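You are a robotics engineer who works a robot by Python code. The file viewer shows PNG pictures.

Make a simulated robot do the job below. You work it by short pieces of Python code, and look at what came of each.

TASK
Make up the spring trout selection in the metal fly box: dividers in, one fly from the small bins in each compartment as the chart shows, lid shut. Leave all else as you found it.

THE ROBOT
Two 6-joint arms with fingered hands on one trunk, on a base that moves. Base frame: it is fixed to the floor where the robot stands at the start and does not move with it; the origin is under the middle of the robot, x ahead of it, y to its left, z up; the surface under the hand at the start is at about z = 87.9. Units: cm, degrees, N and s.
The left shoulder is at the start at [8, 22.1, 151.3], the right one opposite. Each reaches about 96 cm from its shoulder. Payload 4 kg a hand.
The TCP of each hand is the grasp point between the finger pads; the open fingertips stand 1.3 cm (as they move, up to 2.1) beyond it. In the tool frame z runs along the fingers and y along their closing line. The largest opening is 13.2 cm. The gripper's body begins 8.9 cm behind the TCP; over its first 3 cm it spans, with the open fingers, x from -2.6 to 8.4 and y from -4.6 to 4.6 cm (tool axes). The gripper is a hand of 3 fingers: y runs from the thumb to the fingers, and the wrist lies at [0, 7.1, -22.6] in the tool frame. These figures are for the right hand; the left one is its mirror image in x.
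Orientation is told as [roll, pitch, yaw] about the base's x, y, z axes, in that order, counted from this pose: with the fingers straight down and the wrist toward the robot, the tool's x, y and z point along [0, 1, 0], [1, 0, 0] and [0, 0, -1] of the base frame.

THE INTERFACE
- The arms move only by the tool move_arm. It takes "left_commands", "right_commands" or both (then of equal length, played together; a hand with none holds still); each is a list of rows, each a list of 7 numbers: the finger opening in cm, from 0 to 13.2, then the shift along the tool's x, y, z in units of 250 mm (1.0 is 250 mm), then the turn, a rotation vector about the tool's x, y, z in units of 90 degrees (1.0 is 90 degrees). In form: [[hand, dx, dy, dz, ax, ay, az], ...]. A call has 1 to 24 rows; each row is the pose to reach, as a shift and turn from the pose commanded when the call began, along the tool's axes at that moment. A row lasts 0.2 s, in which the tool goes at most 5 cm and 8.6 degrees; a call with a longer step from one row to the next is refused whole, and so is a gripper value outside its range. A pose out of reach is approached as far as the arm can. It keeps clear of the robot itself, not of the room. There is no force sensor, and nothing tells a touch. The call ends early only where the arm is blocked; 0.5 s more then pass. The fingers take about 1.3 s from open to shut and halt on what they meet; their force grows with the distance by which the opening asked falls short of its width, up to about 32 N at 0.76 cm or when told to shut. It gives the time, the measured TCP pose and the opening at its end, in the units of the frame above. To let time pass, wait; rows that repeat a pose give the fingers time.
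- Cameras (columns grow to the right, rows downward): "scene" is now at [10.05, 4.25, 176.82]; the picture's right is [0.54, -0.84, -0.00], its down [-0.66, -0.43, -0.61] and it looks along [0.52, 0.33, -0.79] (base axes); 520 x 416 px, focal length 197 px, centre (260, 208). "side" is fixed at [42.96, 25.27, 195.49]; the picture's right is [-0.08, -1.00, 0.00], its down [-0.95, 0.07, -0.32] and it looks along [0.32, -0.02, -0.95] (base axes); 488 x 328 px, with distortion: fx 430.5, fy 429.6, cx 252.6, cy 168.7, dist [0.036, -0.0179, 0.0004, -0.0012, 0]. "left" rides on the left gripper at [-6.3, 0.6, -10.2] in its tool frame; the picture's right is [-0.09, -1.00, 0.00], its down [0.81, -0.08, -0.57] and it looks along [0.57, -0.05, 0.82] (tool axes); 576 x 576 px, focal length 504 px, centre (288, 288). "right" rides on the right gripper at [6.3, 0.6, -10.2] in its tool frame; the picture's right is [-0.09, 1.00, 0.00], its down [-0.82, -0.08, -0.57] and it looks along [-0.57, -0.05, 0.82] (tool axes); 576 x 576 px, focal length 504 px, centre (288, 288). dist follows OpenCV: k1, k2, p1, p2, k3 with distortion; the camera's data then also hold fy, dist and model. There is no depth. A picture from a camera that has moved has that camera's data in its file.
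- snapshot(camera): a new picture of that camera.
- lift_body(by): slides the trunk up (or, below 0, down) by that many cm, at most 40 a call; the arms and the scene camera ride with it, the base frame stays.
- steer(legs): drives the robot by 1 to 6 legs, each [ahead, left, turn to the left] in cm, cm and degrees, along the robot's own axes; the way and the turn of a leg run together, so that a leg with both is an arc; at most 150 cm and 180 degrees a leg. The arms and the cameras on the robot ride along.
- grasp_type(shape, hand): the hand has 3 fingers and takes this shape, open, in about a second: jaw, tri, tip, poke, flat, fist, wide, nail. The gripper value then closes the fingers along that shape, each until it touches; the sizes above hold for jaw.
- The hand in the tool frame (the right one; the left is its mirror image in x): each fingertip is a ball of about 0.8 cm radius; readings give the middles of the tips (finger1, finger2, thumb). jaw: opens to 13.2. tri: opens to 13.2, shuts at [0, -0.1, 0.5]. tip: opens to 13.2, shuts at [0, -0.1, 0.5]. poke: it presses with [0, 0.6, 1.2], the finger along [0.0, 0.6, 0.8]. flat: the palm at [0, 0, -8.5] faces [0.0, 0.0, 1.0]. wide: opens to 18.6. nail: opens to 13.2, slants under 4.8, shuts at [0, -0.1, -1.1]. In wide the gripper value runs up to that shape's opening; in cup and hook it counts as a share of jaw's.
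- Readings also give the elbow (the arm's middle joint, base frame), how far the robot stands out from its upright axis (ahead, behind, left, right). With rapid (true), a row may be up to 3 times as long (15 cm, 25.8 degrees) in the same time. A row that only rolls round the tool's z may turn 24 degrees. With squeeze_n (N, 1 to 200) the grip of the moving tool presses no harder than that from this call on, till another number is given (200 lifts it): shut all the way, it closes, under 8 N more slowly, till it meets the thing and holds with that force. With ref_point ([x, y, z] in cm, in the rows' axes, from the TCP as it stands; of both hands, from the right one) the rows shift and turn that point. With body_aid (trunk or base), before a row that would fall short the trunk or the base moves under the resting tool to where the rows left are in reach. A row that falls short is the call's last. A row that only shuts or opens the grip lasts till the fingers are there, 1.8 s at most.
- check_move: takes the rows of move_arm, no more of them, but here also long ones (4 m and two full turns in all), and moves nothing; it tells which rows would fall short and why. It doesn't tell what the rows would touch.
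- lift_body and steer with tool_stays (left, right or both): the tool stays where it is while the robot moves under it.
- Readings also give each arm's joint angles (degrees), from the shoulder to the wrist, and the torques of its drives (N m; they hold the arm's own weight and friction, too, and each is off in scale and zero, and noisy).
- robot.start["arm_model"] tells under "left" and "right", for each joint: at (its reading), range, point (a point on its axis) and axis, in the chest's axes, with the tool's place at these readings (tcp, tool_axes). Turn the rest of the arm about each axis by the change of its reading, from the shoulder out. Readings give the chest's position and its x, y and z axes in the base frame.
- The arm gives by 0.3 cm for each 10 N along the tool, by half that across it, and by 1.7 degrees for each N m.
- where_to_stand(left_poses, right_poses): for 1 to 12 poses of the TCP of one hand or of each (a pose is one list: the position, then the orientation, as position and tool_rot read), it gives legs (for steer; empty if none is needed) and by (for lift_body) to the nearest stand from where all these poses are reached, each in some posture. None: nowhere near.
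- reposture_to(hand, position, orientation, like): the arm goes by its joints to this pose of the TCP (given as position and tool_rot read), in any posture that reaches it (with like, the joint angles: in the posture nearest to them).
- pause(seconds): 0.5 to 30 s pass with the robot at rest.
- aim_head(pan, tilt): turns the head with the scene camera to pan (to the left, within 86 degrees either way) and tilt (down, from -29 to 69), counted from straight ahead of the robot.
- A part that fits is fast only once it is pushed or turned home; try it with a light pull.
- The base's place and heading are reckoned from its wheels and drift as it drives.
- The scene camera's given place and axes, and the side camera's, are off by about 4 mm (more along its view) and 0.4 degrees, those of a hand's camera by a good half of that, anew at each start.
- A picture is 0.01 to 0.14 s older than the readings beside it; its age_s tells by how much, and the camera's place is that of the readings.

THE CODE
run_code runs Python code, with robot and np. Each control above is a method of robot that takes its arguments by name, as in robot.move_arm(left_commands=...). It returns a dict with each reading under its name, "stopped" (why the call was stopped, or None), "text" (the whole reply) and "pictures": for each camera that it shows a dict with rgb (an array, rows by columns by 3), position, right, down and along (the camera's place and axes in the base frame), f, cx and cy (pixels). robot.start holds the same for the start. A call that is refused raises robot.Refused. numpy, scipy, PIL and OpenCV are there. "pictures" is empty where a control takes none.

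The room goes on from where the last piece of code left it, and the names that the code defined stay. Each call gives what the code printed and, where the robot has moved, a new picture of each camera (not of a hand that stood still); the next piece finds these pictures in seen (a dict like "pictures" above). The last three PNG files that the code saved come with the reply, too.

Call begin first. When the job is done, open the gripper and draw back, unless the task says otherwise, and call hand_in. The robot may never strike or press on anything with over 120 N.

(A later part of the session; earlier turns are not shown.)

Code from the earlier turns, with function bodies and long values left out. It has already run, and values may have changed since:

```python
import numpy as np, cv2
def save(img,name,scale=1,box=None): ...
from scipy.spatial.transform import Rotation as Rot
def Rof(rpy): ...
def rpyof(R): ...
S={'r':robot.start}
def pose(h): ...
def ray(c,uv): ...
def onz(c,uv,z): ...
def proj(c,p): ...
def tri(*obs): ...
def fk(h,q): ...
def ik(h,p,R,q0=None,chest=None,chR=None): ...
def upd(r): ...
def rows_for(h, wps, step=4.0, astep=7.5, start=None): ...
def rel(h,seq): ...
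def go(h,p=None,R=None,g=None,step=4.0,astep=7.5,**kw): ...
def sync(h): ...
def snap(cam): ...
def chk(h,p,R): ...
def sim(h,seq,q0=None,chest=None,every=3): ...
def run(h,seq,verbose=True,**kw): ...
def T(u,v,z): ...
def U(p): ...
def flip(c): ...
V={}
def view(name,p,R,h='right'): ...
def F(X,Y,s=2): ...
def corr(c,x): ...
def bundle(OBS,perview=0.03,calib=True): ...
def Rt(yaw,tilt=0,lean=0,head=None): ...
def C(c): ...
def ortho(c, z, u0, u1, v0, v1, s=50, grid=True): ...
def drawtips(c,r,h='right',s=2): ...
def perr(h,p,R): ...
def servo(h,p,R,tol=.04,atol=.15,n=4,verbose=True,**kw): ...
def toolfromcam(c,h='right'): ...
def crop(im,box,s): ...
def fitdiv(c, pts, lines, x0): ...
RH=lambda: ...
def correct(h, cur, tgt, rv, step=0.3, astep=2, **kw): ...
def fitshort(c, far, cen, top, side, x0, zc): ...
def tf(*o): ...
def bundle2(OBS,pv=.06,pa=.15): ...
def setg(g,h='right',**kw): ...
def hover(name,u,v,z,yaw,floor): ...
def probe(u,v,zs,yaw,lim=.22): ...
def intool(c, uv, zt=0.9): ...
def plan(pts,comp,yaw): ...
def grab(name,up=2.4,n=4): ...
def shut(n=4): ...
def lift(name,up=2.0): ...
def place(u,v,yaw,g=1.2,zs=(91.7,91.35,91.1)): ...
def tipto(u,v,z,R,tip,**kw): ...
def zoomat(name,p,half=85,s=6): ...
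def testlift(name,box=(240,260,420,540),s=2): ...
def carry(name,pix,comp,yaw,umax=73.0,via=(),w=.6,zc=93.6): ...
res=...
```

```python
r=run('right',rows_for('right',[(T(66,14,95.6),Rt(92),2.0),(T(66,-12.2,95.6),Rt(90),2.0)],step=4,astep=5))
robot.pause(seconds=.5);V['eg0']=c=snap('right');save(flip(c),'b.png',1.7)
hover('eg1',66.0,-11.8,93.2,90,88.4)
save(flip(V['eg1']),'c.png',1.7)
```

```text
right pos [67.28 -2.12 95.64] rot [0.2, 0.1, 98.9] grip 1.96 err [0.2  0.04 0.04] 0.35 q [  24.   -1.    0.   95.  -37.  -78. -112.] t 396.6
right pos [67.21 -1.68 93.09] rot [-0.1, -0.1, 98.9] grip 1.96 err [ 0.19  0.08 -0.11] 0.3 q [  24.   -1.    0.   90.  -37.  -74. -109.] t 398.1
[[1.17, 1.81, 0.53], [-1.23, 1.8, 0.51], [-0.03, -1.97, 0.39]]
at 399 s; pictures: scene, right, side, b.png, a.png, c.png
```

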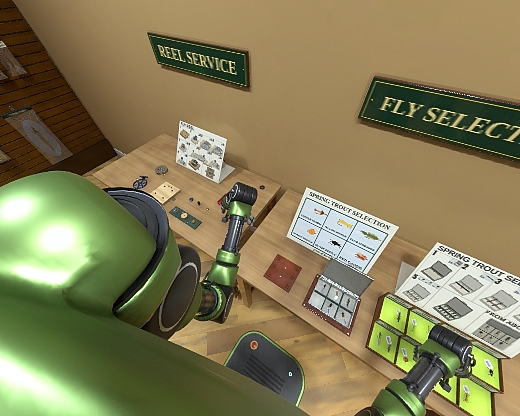

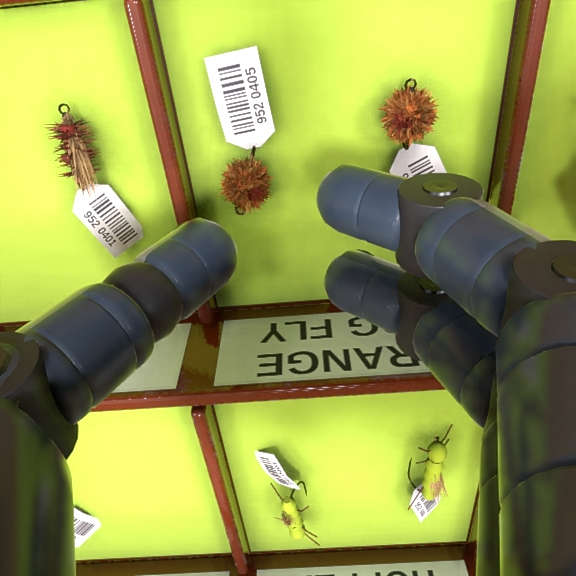

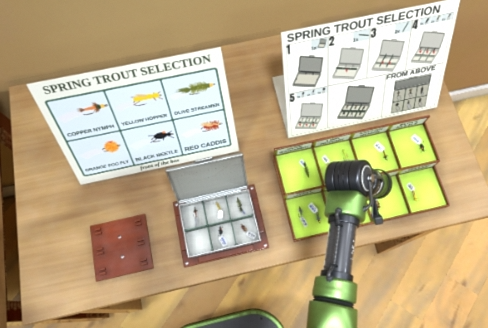

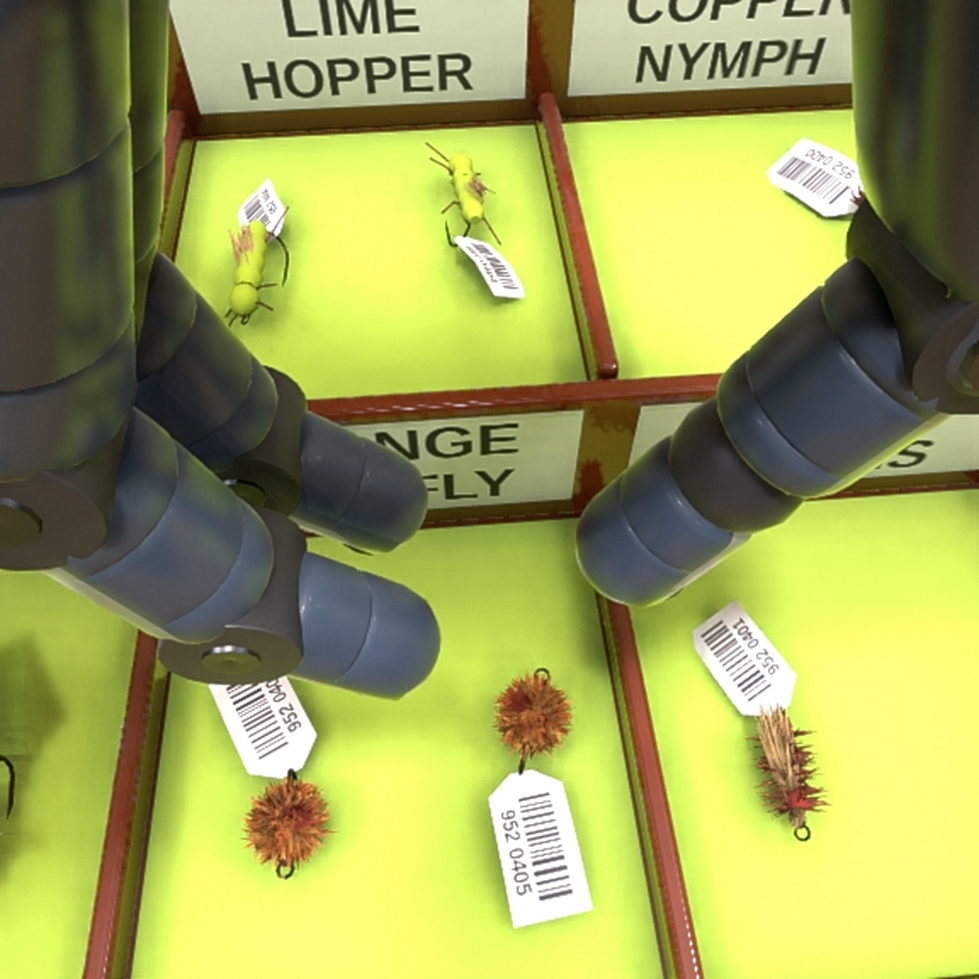

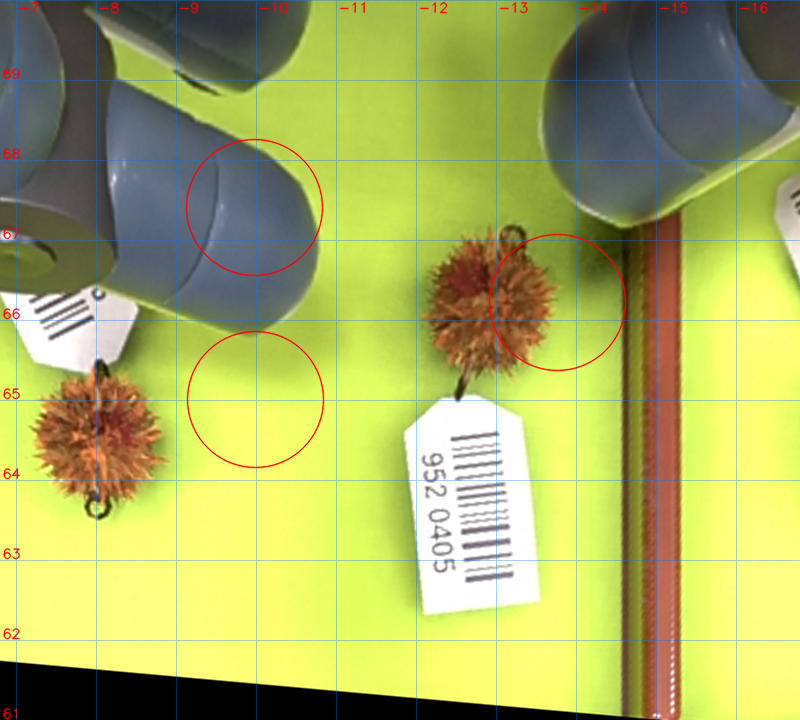

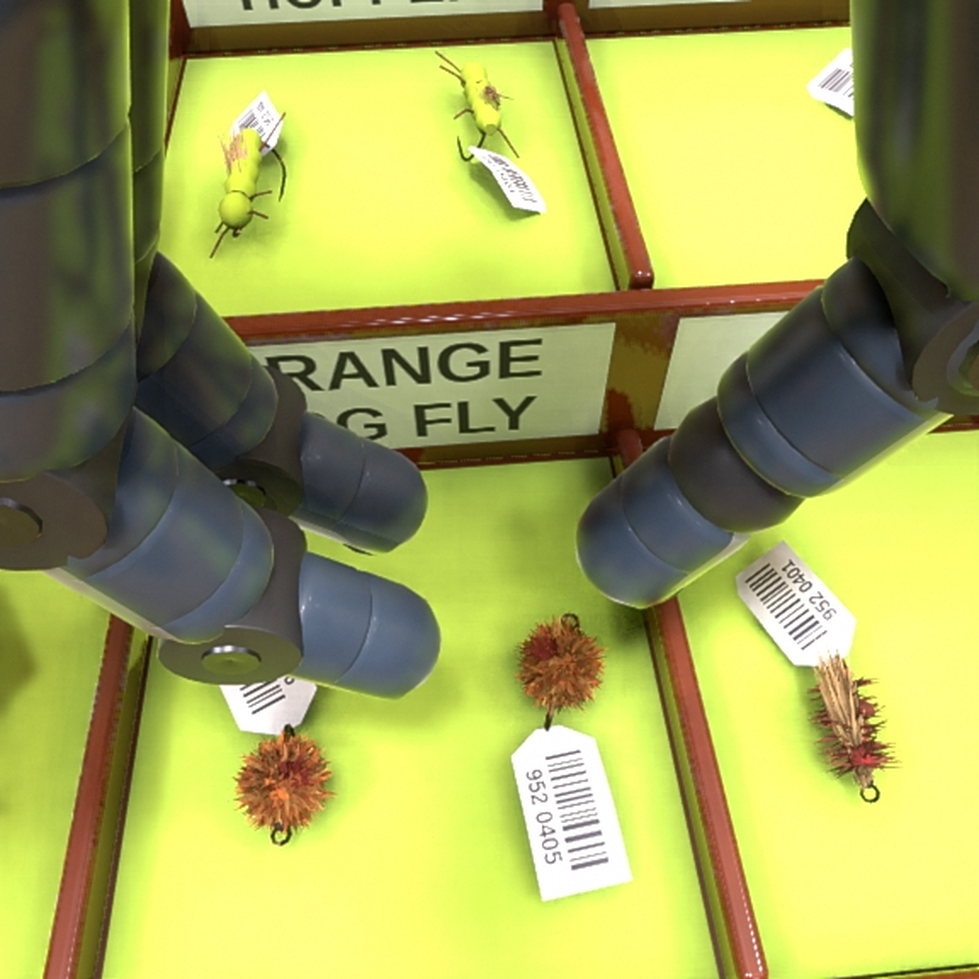

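```python
for yaw in (100,120,135,150,165):
    R=Rt(yaw);p=T(67.6,-13.85,89.3)-R@np.array([0,-6,.8])
    q=None
    for a,b,g in rows_for('right',[(p+[0,0,4],R,0),(p,R,0)]):
        q,e=ik('right',a,b,q)
    print(yaw,U(p),q.round(),e)
r=go('right',T(65.5,-10,95.5),Rt(100),g=11,step=2)
r=setg(11);r=upd(robot.pause(seconds=.6));print(r['right_fingertips'],r['right_grip_width'])
V['eg2']=c=snap('right');save(flip(c),'a.png',1.7)
```

```text
100 [66.56 -7.94 90.1 ] [  19.   -3.    0.   87.  -38.  -68. -109.] 0.0
120 [64.6  -8.65 90.1 ] [  24.   -8.    0.   93.  -28.  -54. -133.] 0.0
135 [63.36 -9.61 90.1 ] [  29.  -10.    0.   95.  -14.  -47. -157.] 0.0
150 [ 62.4  -10.85  90.1 ] [  29.  -11.    0.   95.   -8.  -44. -172.] 3.13
165 [ 61.8 -12.3  90.1] [  23.  -13.    0.   94.  -14.  -40. -172.] 9.24
right pos [66.44 -0.14 95.44] rot [0.0, 0.0, 108.9] grip 10.76 err [ 0.18 -0.08 -0.06] 0.27 q [  23.   -4.    0.   98.  -34.  -73. -119.] t 399.6
[[1.16, 6.19, 0.5], [-1.24, 6.31, 0.49], [-0.01, -6.36, 0.43]] 10.86
at 401 s; pictures: scene, right, side, a.png
```

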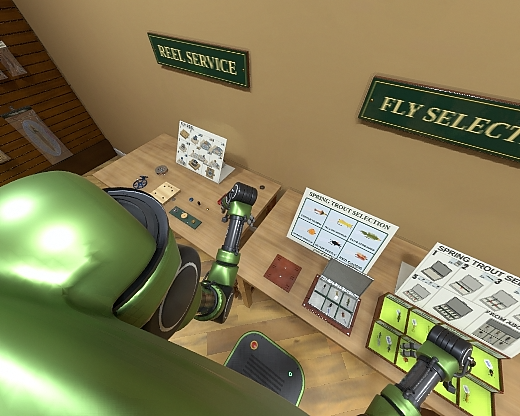

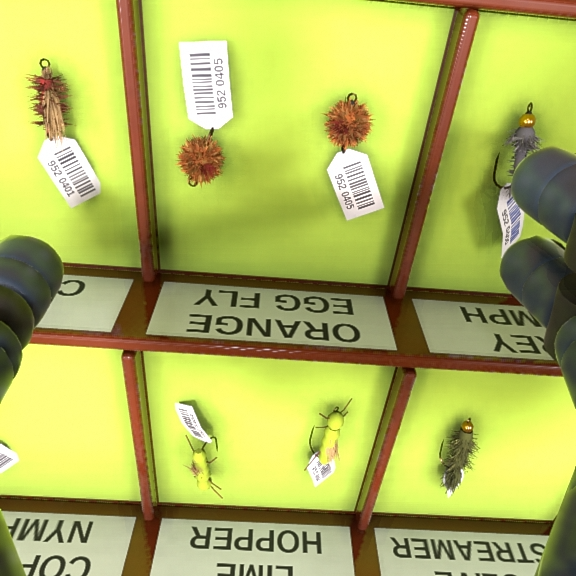

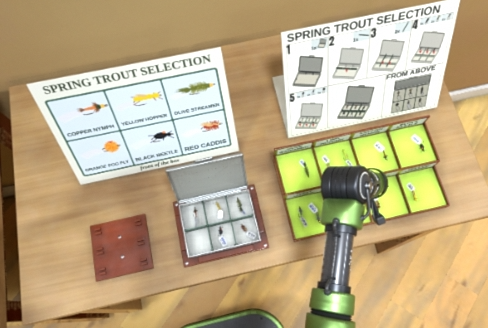

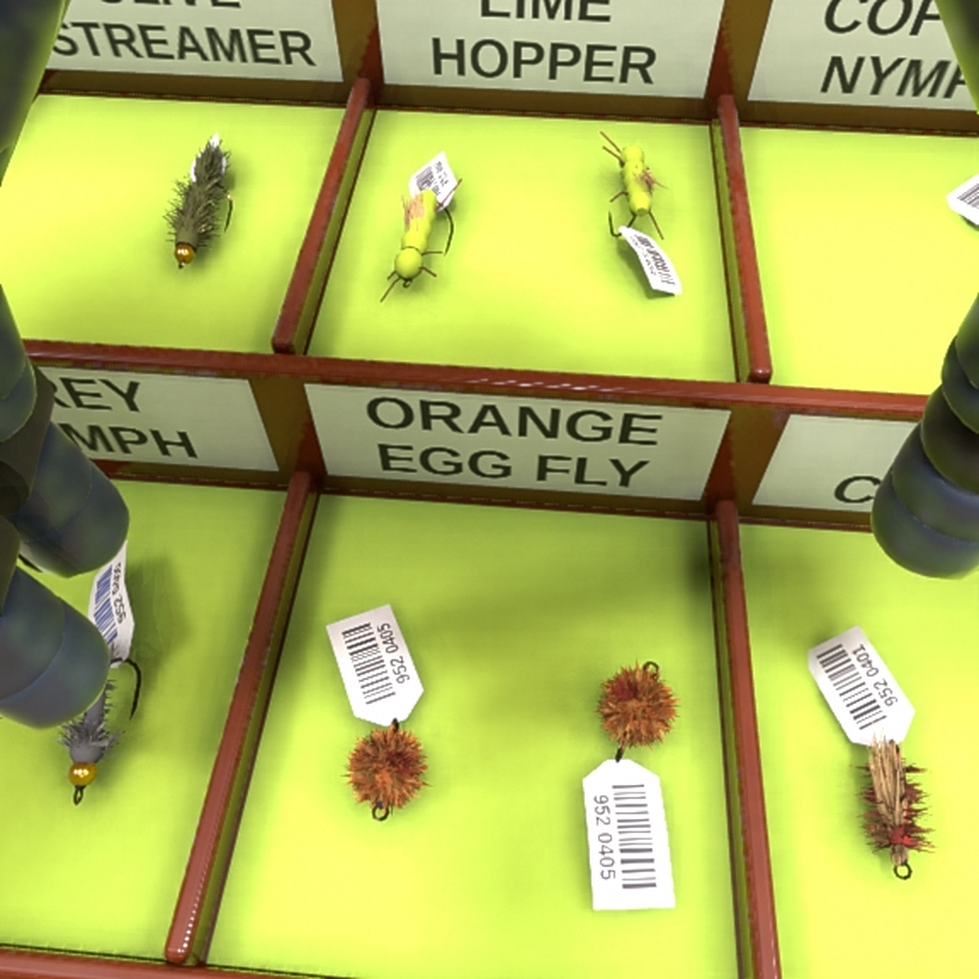

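```python
Rn=Rt(122)@Rot.from_euler('x',-8,degrees=True).as_matrix()
print(RH().T@Rn)
if (Rn@np.array([0,1,0]))[2]<0: Rn=Rt(122)@Rot.from_euler('x',8,degrees=True).as_matrix()
print(RH().T@Rn)
tipT=np.array(r['right_fingertips'][2])
q=None
for z in (94,92,89.4):
    q,e=ik('right',T(67.95,-13.7,z)-Rn@tipT,Rn,q);print(q.round(),e)
for f_ in r['right_fingertips']: print(U(T(67.95,-13.7,89.4)+Rn@(np.array(f_)-tipT)))
r=tipto(67.8,-13.7,94.0,Rn,tipT,step=2,astep=5)
r=tipto(67.8,-13.7,91.0,Rn,tipT,step=1)
r=upd(robot.pause(seconds=.5))
def tips():
    p,R=pose('right');return np.array([U(p+R@np.array(t_)) for t_ in S['r']['right_fingertips']])
print(tips())
V['eg3']=c=snap('right');save(flip(c),'a.png',1.7)
```

```text
[[-0.85 -0.52 -0.07]
 [-0.53  0.84  0.12]
 [ 0.    0.14 -0.99]]
[[-0.85 -0.52 -0.07]
 [-0.53  0.84  0.12]
 [ 0.    0.14 -0.99]]
[  27.   -5.    0.  100.  -18.  -68. -145.] 0.0
[  27.   -5.    0.   97.  -18.  -65. -144.] 0.0
[  27.   -5.    0.   92.  -19.  -61. -143.] 0.0
[60.37 -3.77 91.08]
[62.34 -2.4  91.1 ]
[ 67.95 -13.7   89.4 ]
right pos [65.2   1.3  95.26] rot [0.0, -8.1, 130.8] grip 10.86 err [ 0.18 -0.06 -0.05] 0.2 q [  27.   -6.    0.  100.  -17.  -68. -146.] t 402.4
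right pos [65.22  1.19 92.27] rot [0.1, -8.1, 130.7] grip 10.86 err [ 0.2  -0.17 -0.04] 0.16 q [  27.   -5.    0.   95.  -18.  -63. -145.] t 403.4
[[ 60.38  -3.96  92.64]
 [ 62.35  -2.59  92.66]
 [ 67.97 -13.88  90.94]]
at 404 s; pictures: scene, right, side, a.png
```

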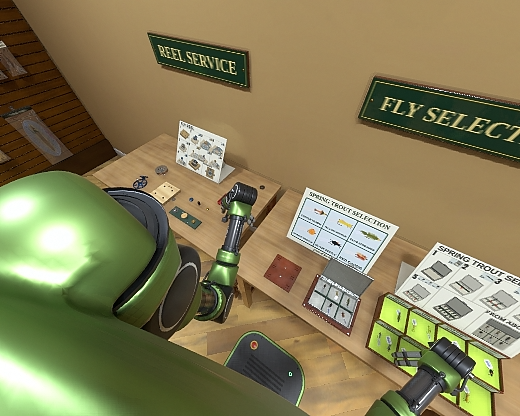

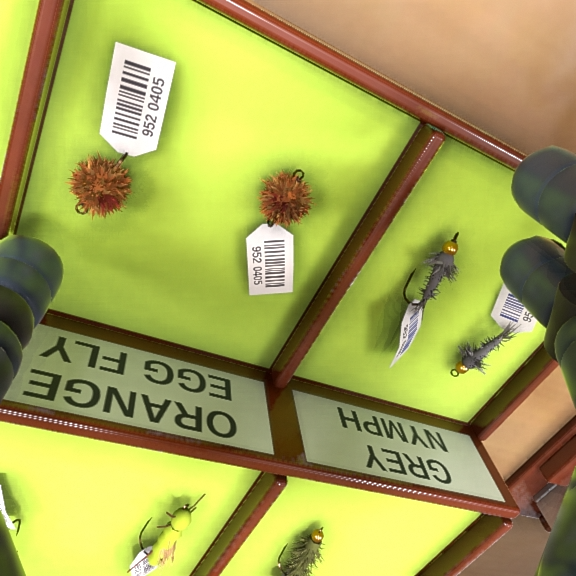

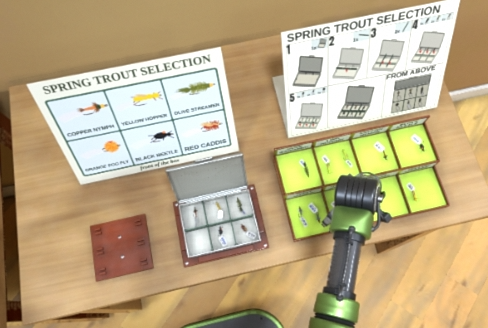

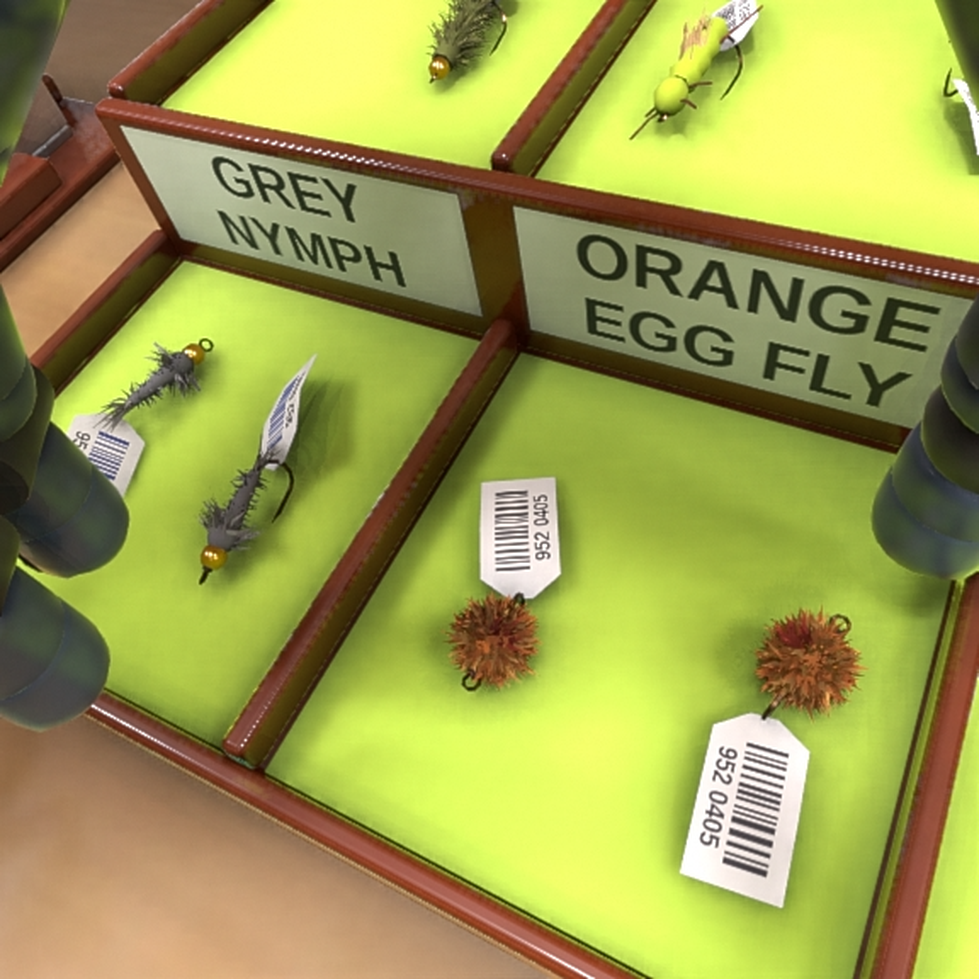

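```python
r=tipto(67.8,-13.62,89.9,Rn,tipT,step=.4,verbose=False);print(tips()[2])
r=tipto(67.8,-13.62,89.45,Rn,tipT,step=.25,verbose=False);print(tips()[2],r['right_joint torques'])
ims=[snap('right')]
r=tipto(67.15,-13.6,89.45,Rn,tipT,step=.2,verbose=False);print(tips()[2],r['right_joint torques']);ims.append(snap('right'))
r=tipto(66.6,-13.2,89.45,Rn,tipT,step=.2,verbose=False);print(tips()[2],r['right_joint torques']);ims.append(snap('right'))
save(np.hstack([ortho(C(c),88.9,60.5,69,-16,-9,65) for c in ims]),'a.png')
```

```text
[ 68.03 -13.76  89.8 ]
[ 67.95 -13.72  89.34] [-1.91, 7.09, 2.34, 8.44, -0.12, 0.79, 0.57]
[ 67.39 -13.73  89.31] [-1.68, 7.46, 0.88, 8.84, -0.08, 0.53, 0.54]
[ 66.81 -13.33  89.34] [-2.76, 6.89, 2.52, 10.27, 0.16, 0.73, 0.49]
at 408 s; pictures: scene, right, side, a.png
```

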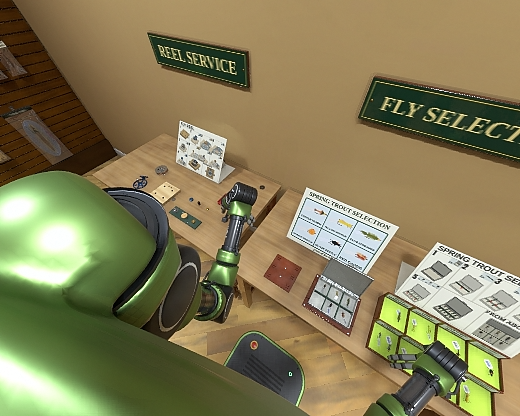

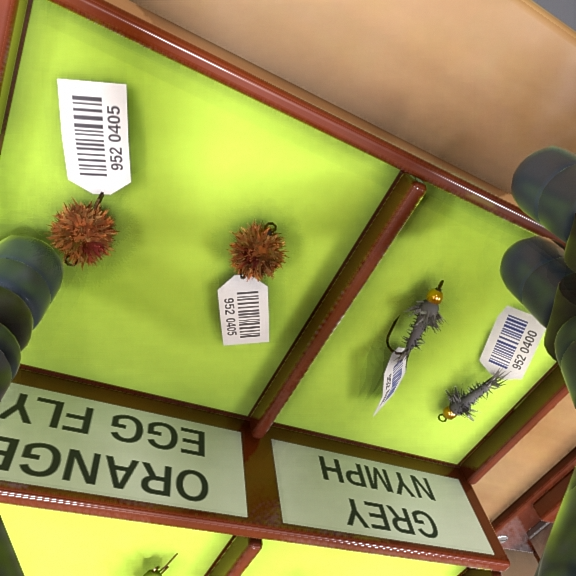

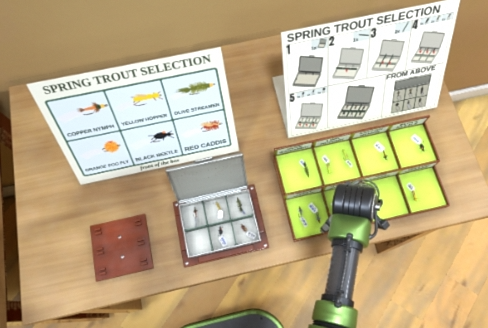

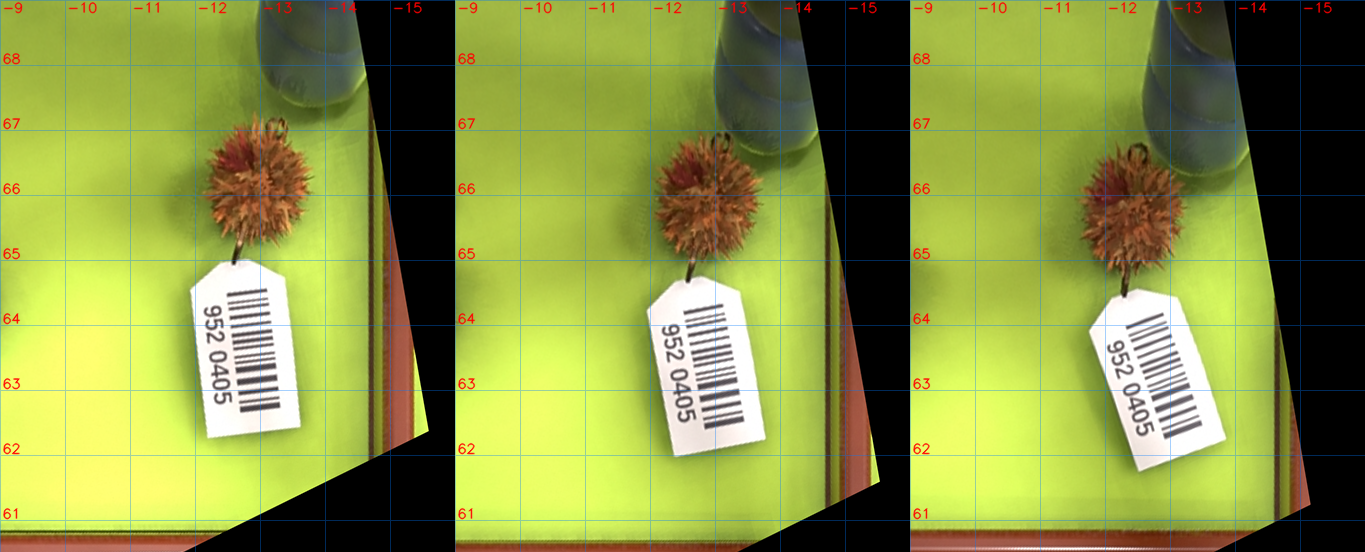

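```python
r=tipto(66.6,-13.62,89.45,Rn,tipT,step=.25,verbose=False)
r=tipto(65.85,-13.62,89.45,Rn,tipT,step=.2,verbose=False);print(tips()[2],r['right_joint torques']);ims=[snap('right')]
r=tipto(65.75,-13.2,89.45,Rn,tipT,step=.2,verbose=False);print(tips()[2],r['right_joint torques']);ims.append(snap('right'))
r=tipto(65.75,-12.85,89.45,Rn,tipT,step=.2,verbose=False);print(tips()[2],r['right_joint torques']);ims.append(snap('right'))
save(np.hstack([ortho(C(c),88.9,60.5,69,-15.5,-7,55) for c in ims]),'a.png')
```

```text
[ 66.04 -13.83  89.33] [-1.1, 6.64, 1.18, 9.72, 0.1, 0.6, 0.53]
[ 65.85 -13.31  89.28] [-2.72, 6.29, 2.86, 9.88, 0.1, 0.58, 0.41]
[ 65.91 -12.98  89.29] [-3.22, 6.46, 1.89, 8.95, 0.07, 0.67, 0.63]
at 412 s; pictures: scene, right, side, a.png
```

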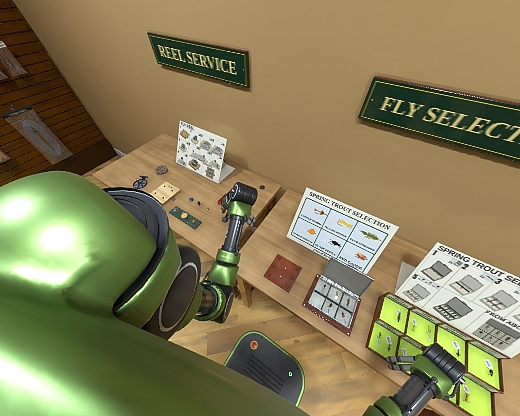

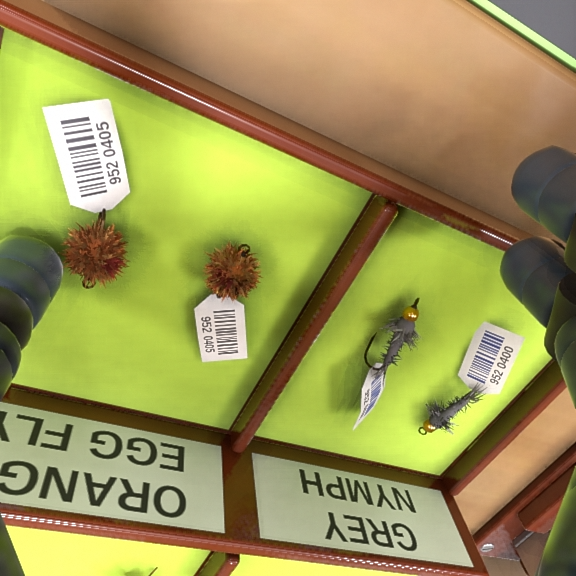

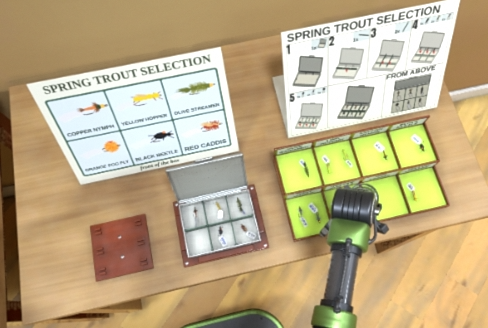

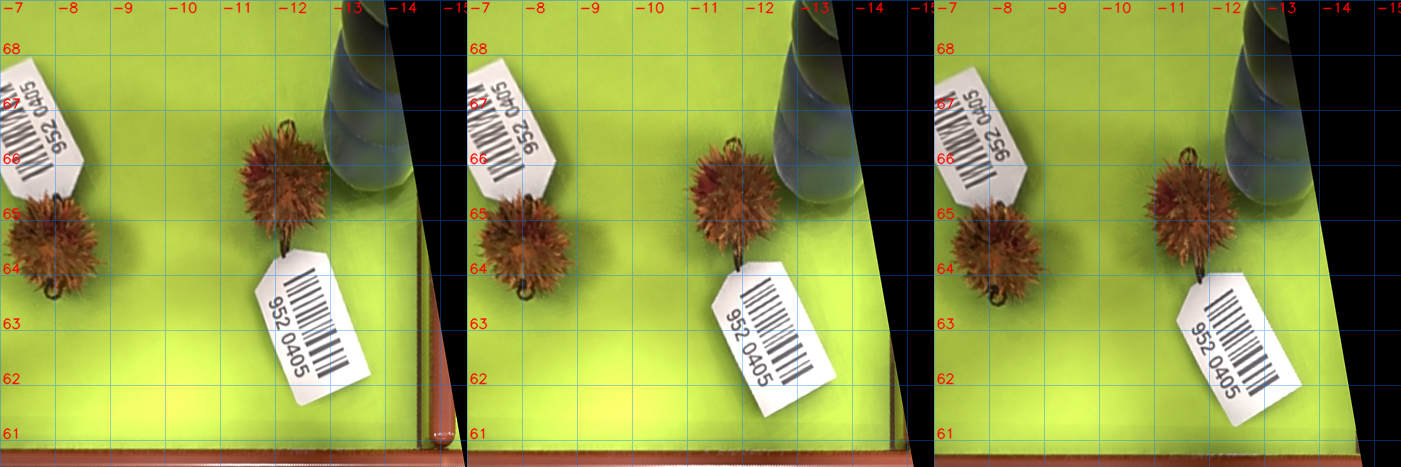

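```python
r=tipto(65.85,-13.2,89.5,Rn,tipT,step=.25,verbose=False)
r=tipto(65.85,-13.2,93.0,Rn,tipT,step=1,verbose=False)
r=go('right',T(65.0,-11.0,94.2),Rt(103),step=2,astep=5)
r=setg(1.7);r=upd(robot.pause(seconds=.5));print(r['right_grip_width'])
hover('eg4',65.15,-11.6,91.8,103,88.4)
```

```text
right pos [66.12 -1.   94.  ] rot [-0.2, -0.3, 111.7] grip 10.8 err [ 0.21  0.12 -0.2 ] 0.37 q [  25.   -5.    0.   96.  -33.  -68. -122.] t 415.8
1.91
right pos [66.3  -1.76 91.66] rot [-0.2, -0.2, 111.7] grip 1.91 err [ 0.15 -0.07 -0.14] 0.29 q [  26.   -4.    0.   91.  -34.  -64. -120.] t 419.8
[[1.14, 1.76, 0.5], [-1.19, 1.66, 0.54], [-0.06, -1.75, 0.4]]
at 420 s; pictures: scene, right, side, a.png
```

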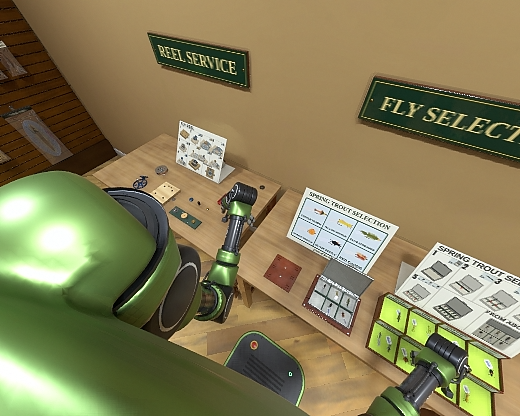

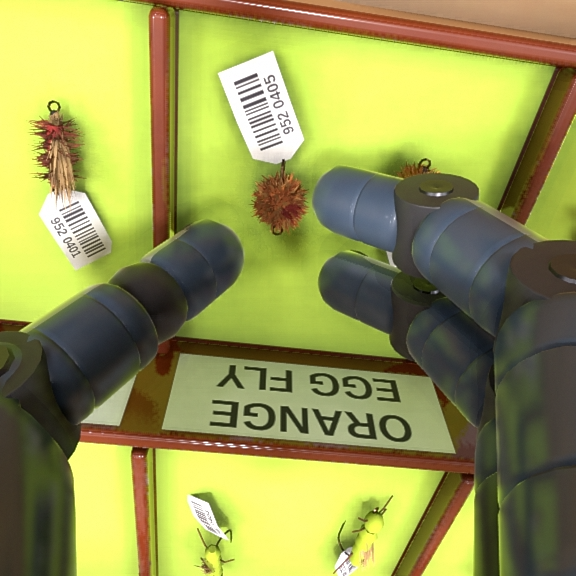

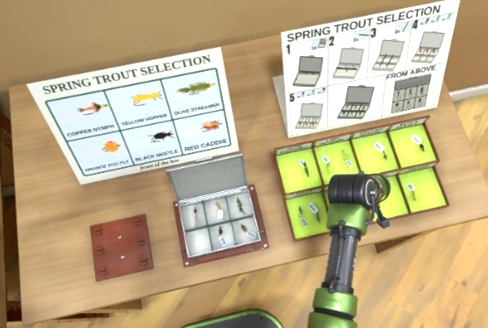

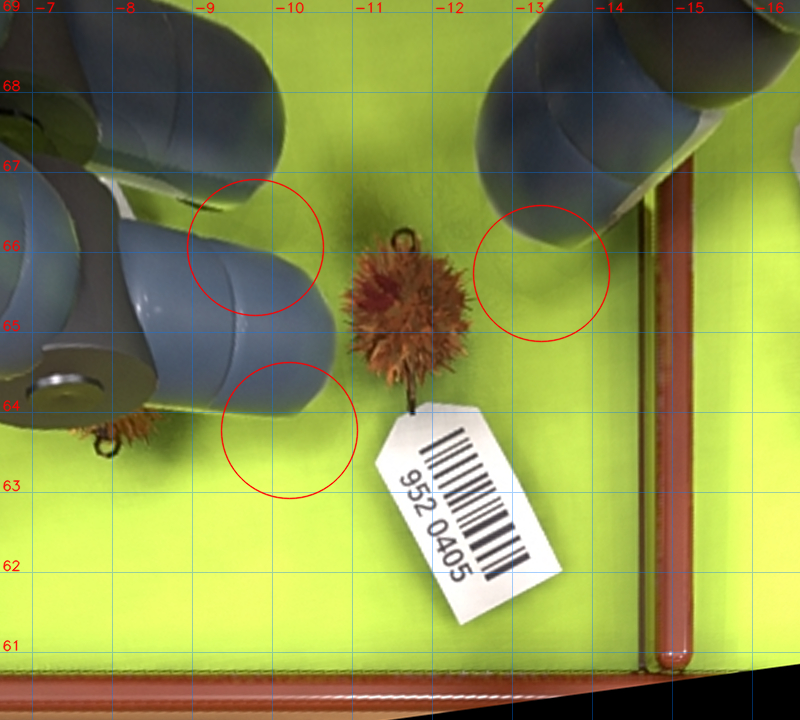

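```python
r=probe(65.15,-11.55,(90.6,90.1,89.9,89.75),103,lim=.05)
V['eg5']=c=snap('right');save(flip(c),'a.png',1.7)
```

```text
90.6 [ 65.26 -11.61  90.42] [-1.15, 7.79, 1.08, 9.17, -0.06, 0.53, 0.56] [0.5, 0.54, 0.4]
90.1 [ 65.3  -11.71  89.92] [-2.23, 8.65, 1.65, 8.44, -0.13, 0.53, 0.46] [0.5, 0.54, 0.4]
89.9 [ 65.31 -11.65  89.64] [-2.59, 8.69, 1.15, 9.41, -0.13, 0.68, 0.39] [0.5, 0.54, 0.4]
89.75 [ 65.27 -11.58  89.62] [-3.88, 7.46, 2.37, 7.23, 0.73, 0.5, 0.57] [0.5, 0.54, 0.45]
at 424 s; pictures: scene, right, side, a.png
```

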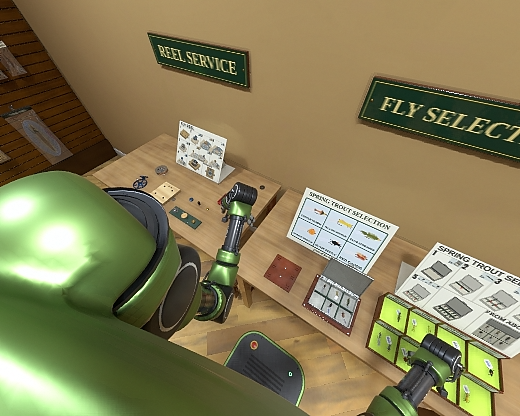

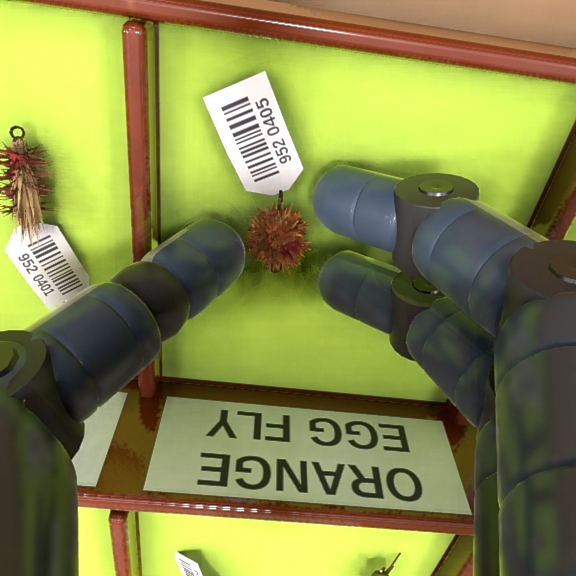

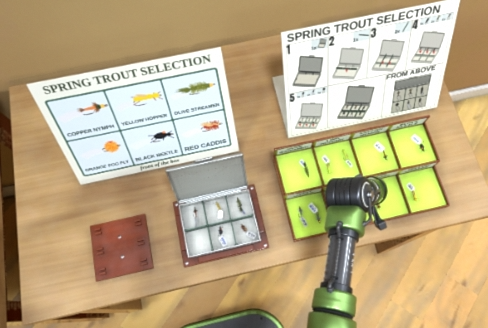

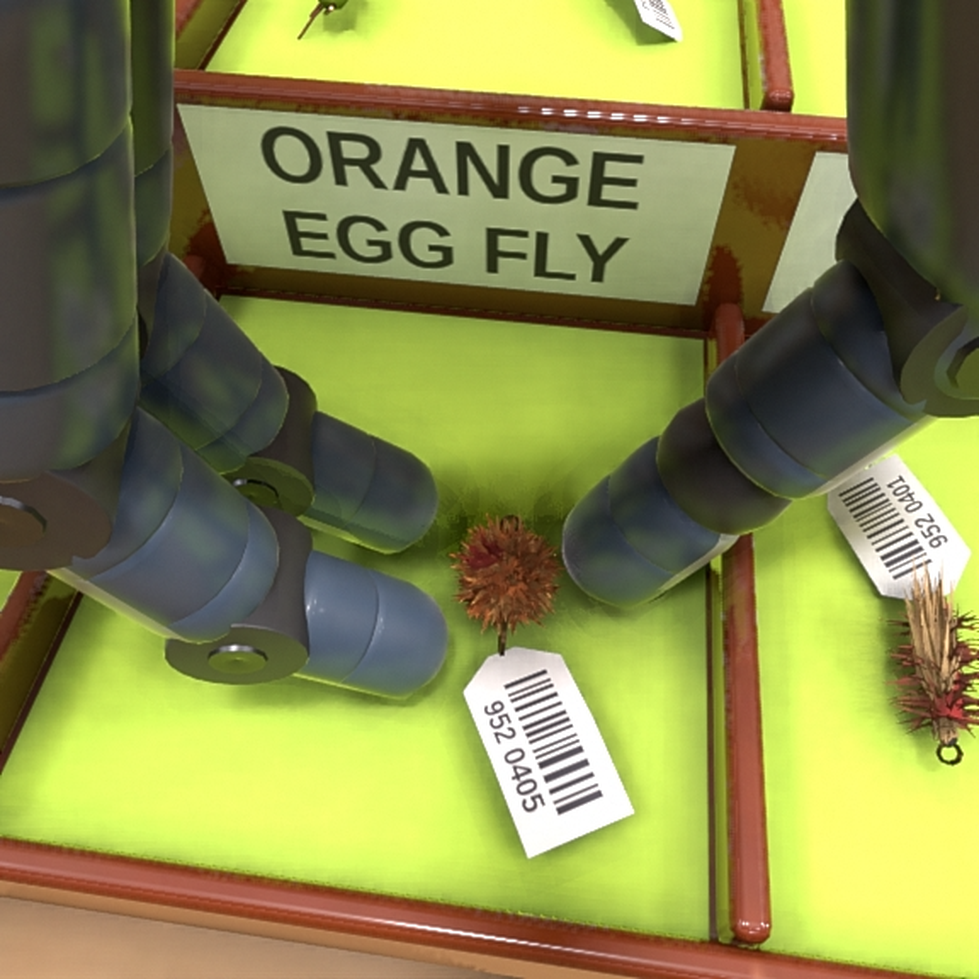

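```python
r=go('right',T(65.15,-11.5,89.82),Rt(103),step=.2)
shut(3.5)
ims=[snap('right')];testlift('egH')
```

```text
right pos [66.2  -1.55 89.76] rot [-0.1, 0.1, 111.7] grip 1.72 err [ 0.06  0.04 -0.06] 0.16 q [  26.   -3.    0.   88.  -35.  -62. -118.] t 424.7
[[1.15, 1.33, 0.56], [-1.11, 1.11, 0.53], [-0.08, -1.27, 0.38]] 0.69
[[1.15, 1.33, 0.56], [-1.11, 1.11, 0.53], [-0.08, -1.27, 0.38]] 0.69
right pos [66.19 -1.59 90.87] rot [0.0, -0.1, 111.7] grip 0.69 err [ 0.05  0.   -0.25] 0.12 q [  26.   -4.    0.   90.  -34.  -63. -119.] t 429.1
[[1.15, 1.33, 0.56], [-1.11, 1.11, 0.53], [-0.08, -1.27, 0.38]] 0.69
[[1.19, 1.22, 0.49], [-1.11, 1.11, 0.53], [-0.08, -1.27, 0.38]] 0.7
at 431 s; pictures: scene, right, side, a.png
```

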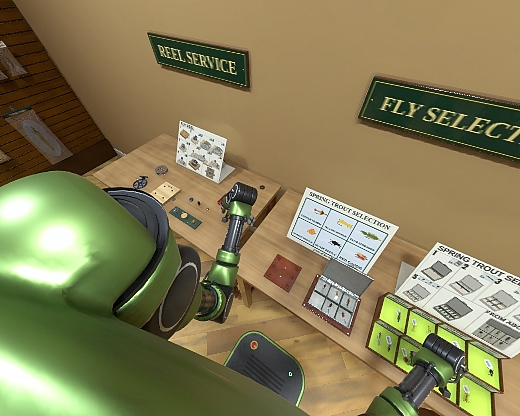

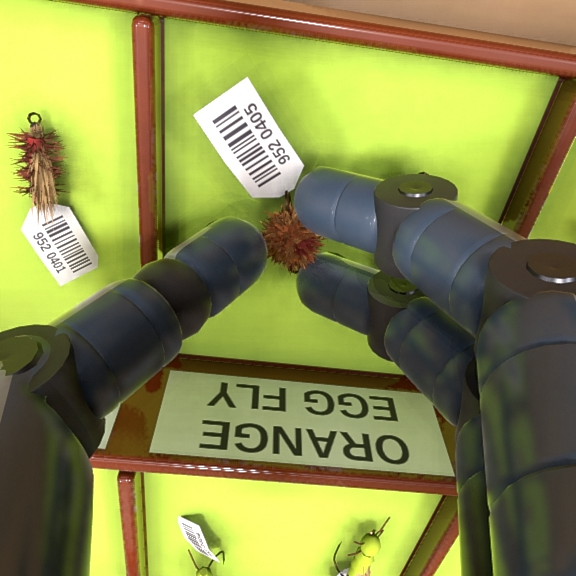

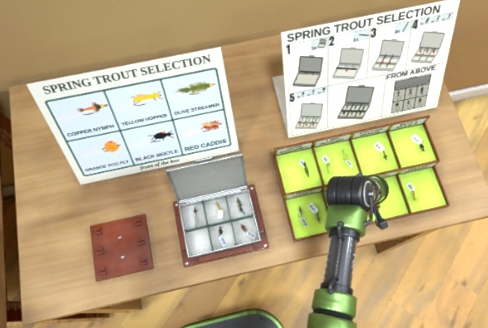

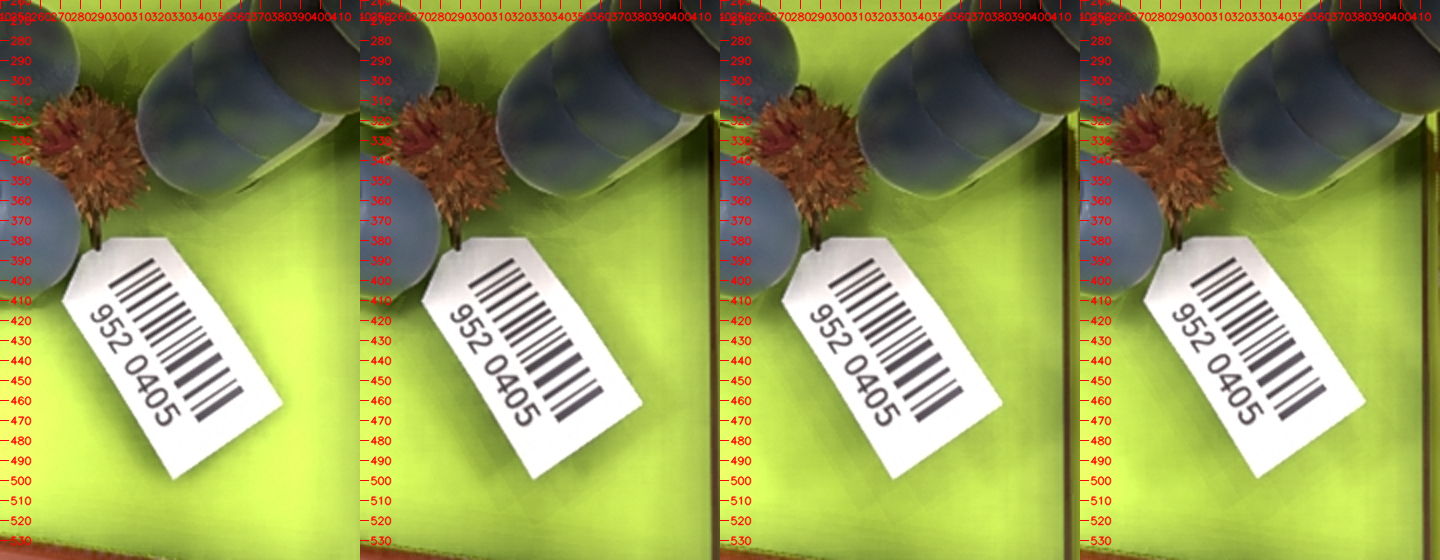

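```python
res=carry('egH',[((282,303),.8),((327,499),1.2),((382,461),1.2),((272,410),1.1)],'FL',94,umax=66.65,via=[(66,5,93.8)],w=.5,zc=93.4)
print(res,U(pose('right')[0]))
```

```text
[[-0.95  0.4   0.8 ]
 [ 3.89 -0.16  1.2 ]
 [ 3.21 -1.49  1.2 ]
 [ 1.83  0.87  1.1 ]]
extent u 4.792430337508035 v 2.447905424307183 mid [-1.47 -0.48 -1.  ]
ideal 66.94182490542454 28.664465712705066
right pos [61.67 38.14 92.24] rot [0.0, 0.1, 102.6] grip 0.7 err [ 0.04  0.04 -0.16] 0.1 q [ -36.    7.    0.   80.  -35. -108.  -62.] t 435.3
0.7
(66.65, np.float64(28.422232856352533)) [66.69 28.45 92.24]
at 435 s; pictures: scene, right, side, a.png
```

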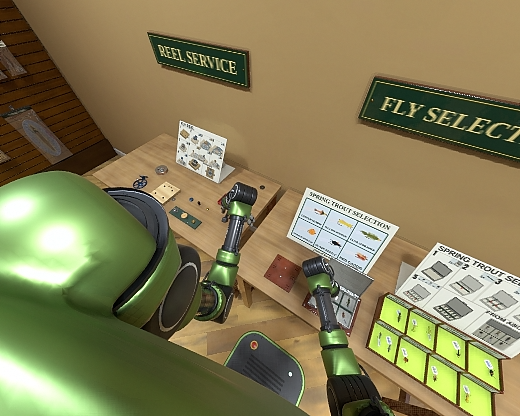

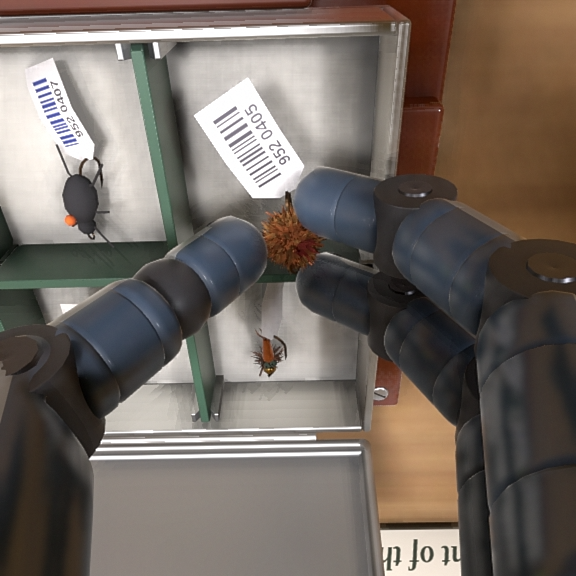

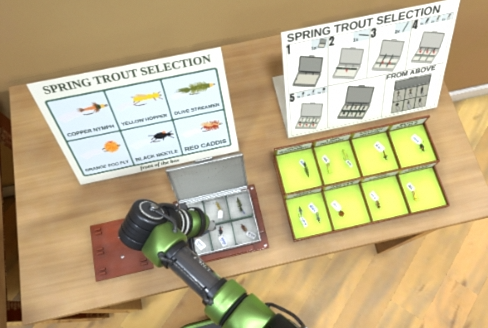

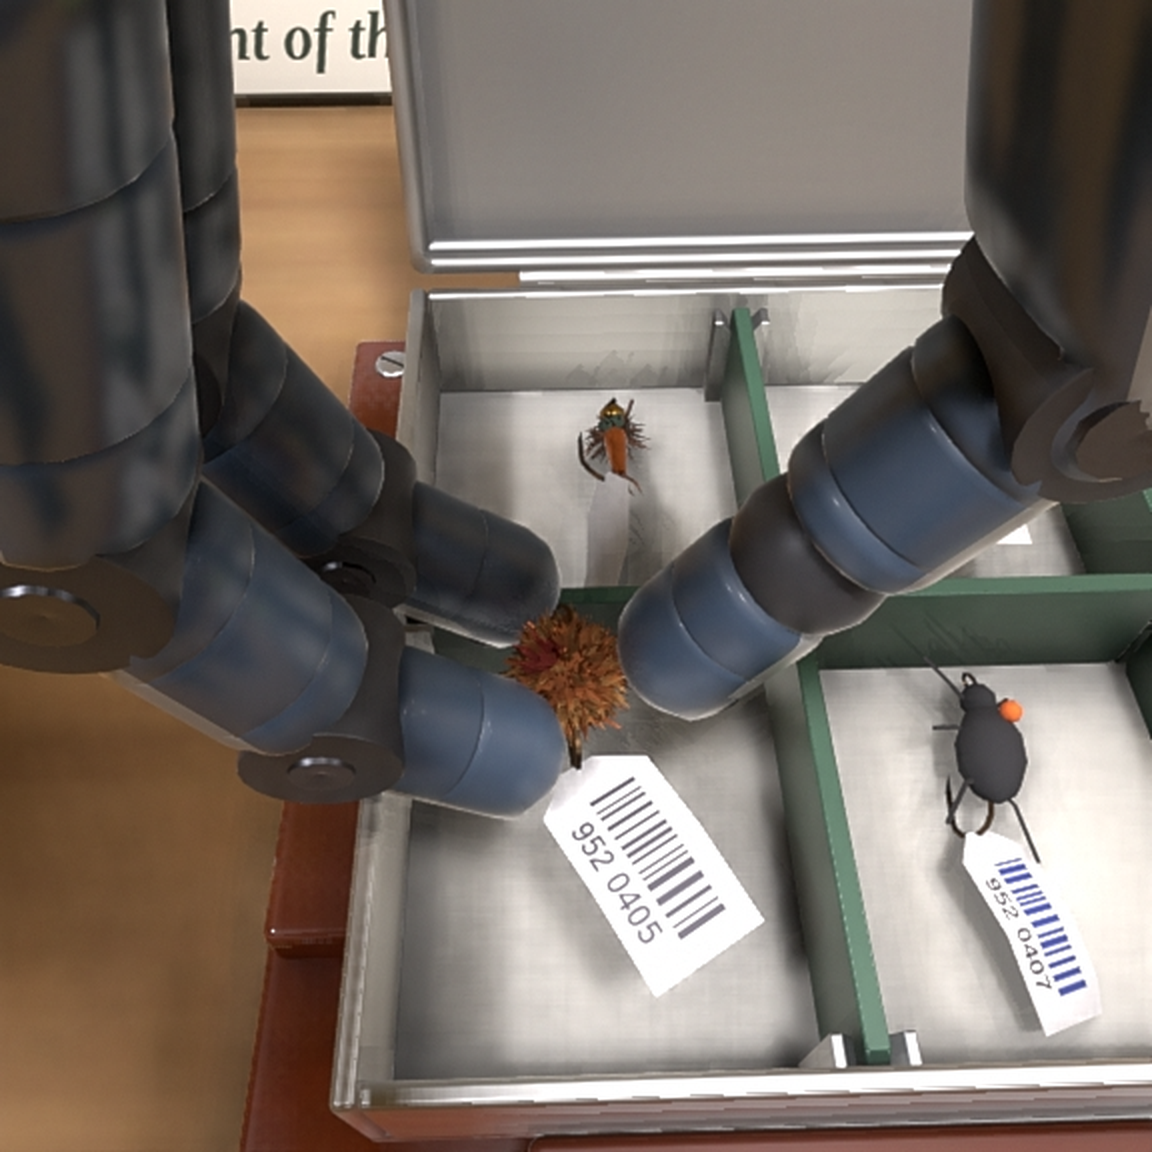

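```python
place(66.55,28.15,94,g=1.55,zs=(91.8,91.55,91.4))
```

```text
91.8 [66.82 28.14 91.84] [-1.77, 11.27, 2.01, 8.54, -0.06, 0.17, 0.65] [0.49, 0.53, 0.38]
91.55 [66.61 28.14 91.3 ] [-3.13, 11.28, 1.49, 7.95, 0.05, 0.03, 0.44] [0.49, 0.53, 0.38]
91.4 [66.53 28.14 91.23] [-2.85, 12.59, 1.82, 8.69, -0.03, 0.25, 0.42] [0.49, 0.53, 0.38]
right pos [61.56 37.88 91.38] rot [0.0, 0.1, 102.6] grip 1.24 err [-0.01  0.06 -0.17] 0.1 q [ -36.    7.    0.   78.  -35. -106.  -62.] t 438.0
[[1.14, 1.54, 0.47], [-1.18, 1.51, 0.52], [-0.01, -1.63, 0.38]] 1.46
right pos [61.24 37.81 94.31] rot [0.0, 0.1, 102.6] grip 1.46 err [ 0.06  0.05 -0.19] 0.1 q [ -36.    6.    0.   85.  -36. -111.  -65.] t 440.4
at 440 s; pictures: scene, right, side, a.png, b.png
```

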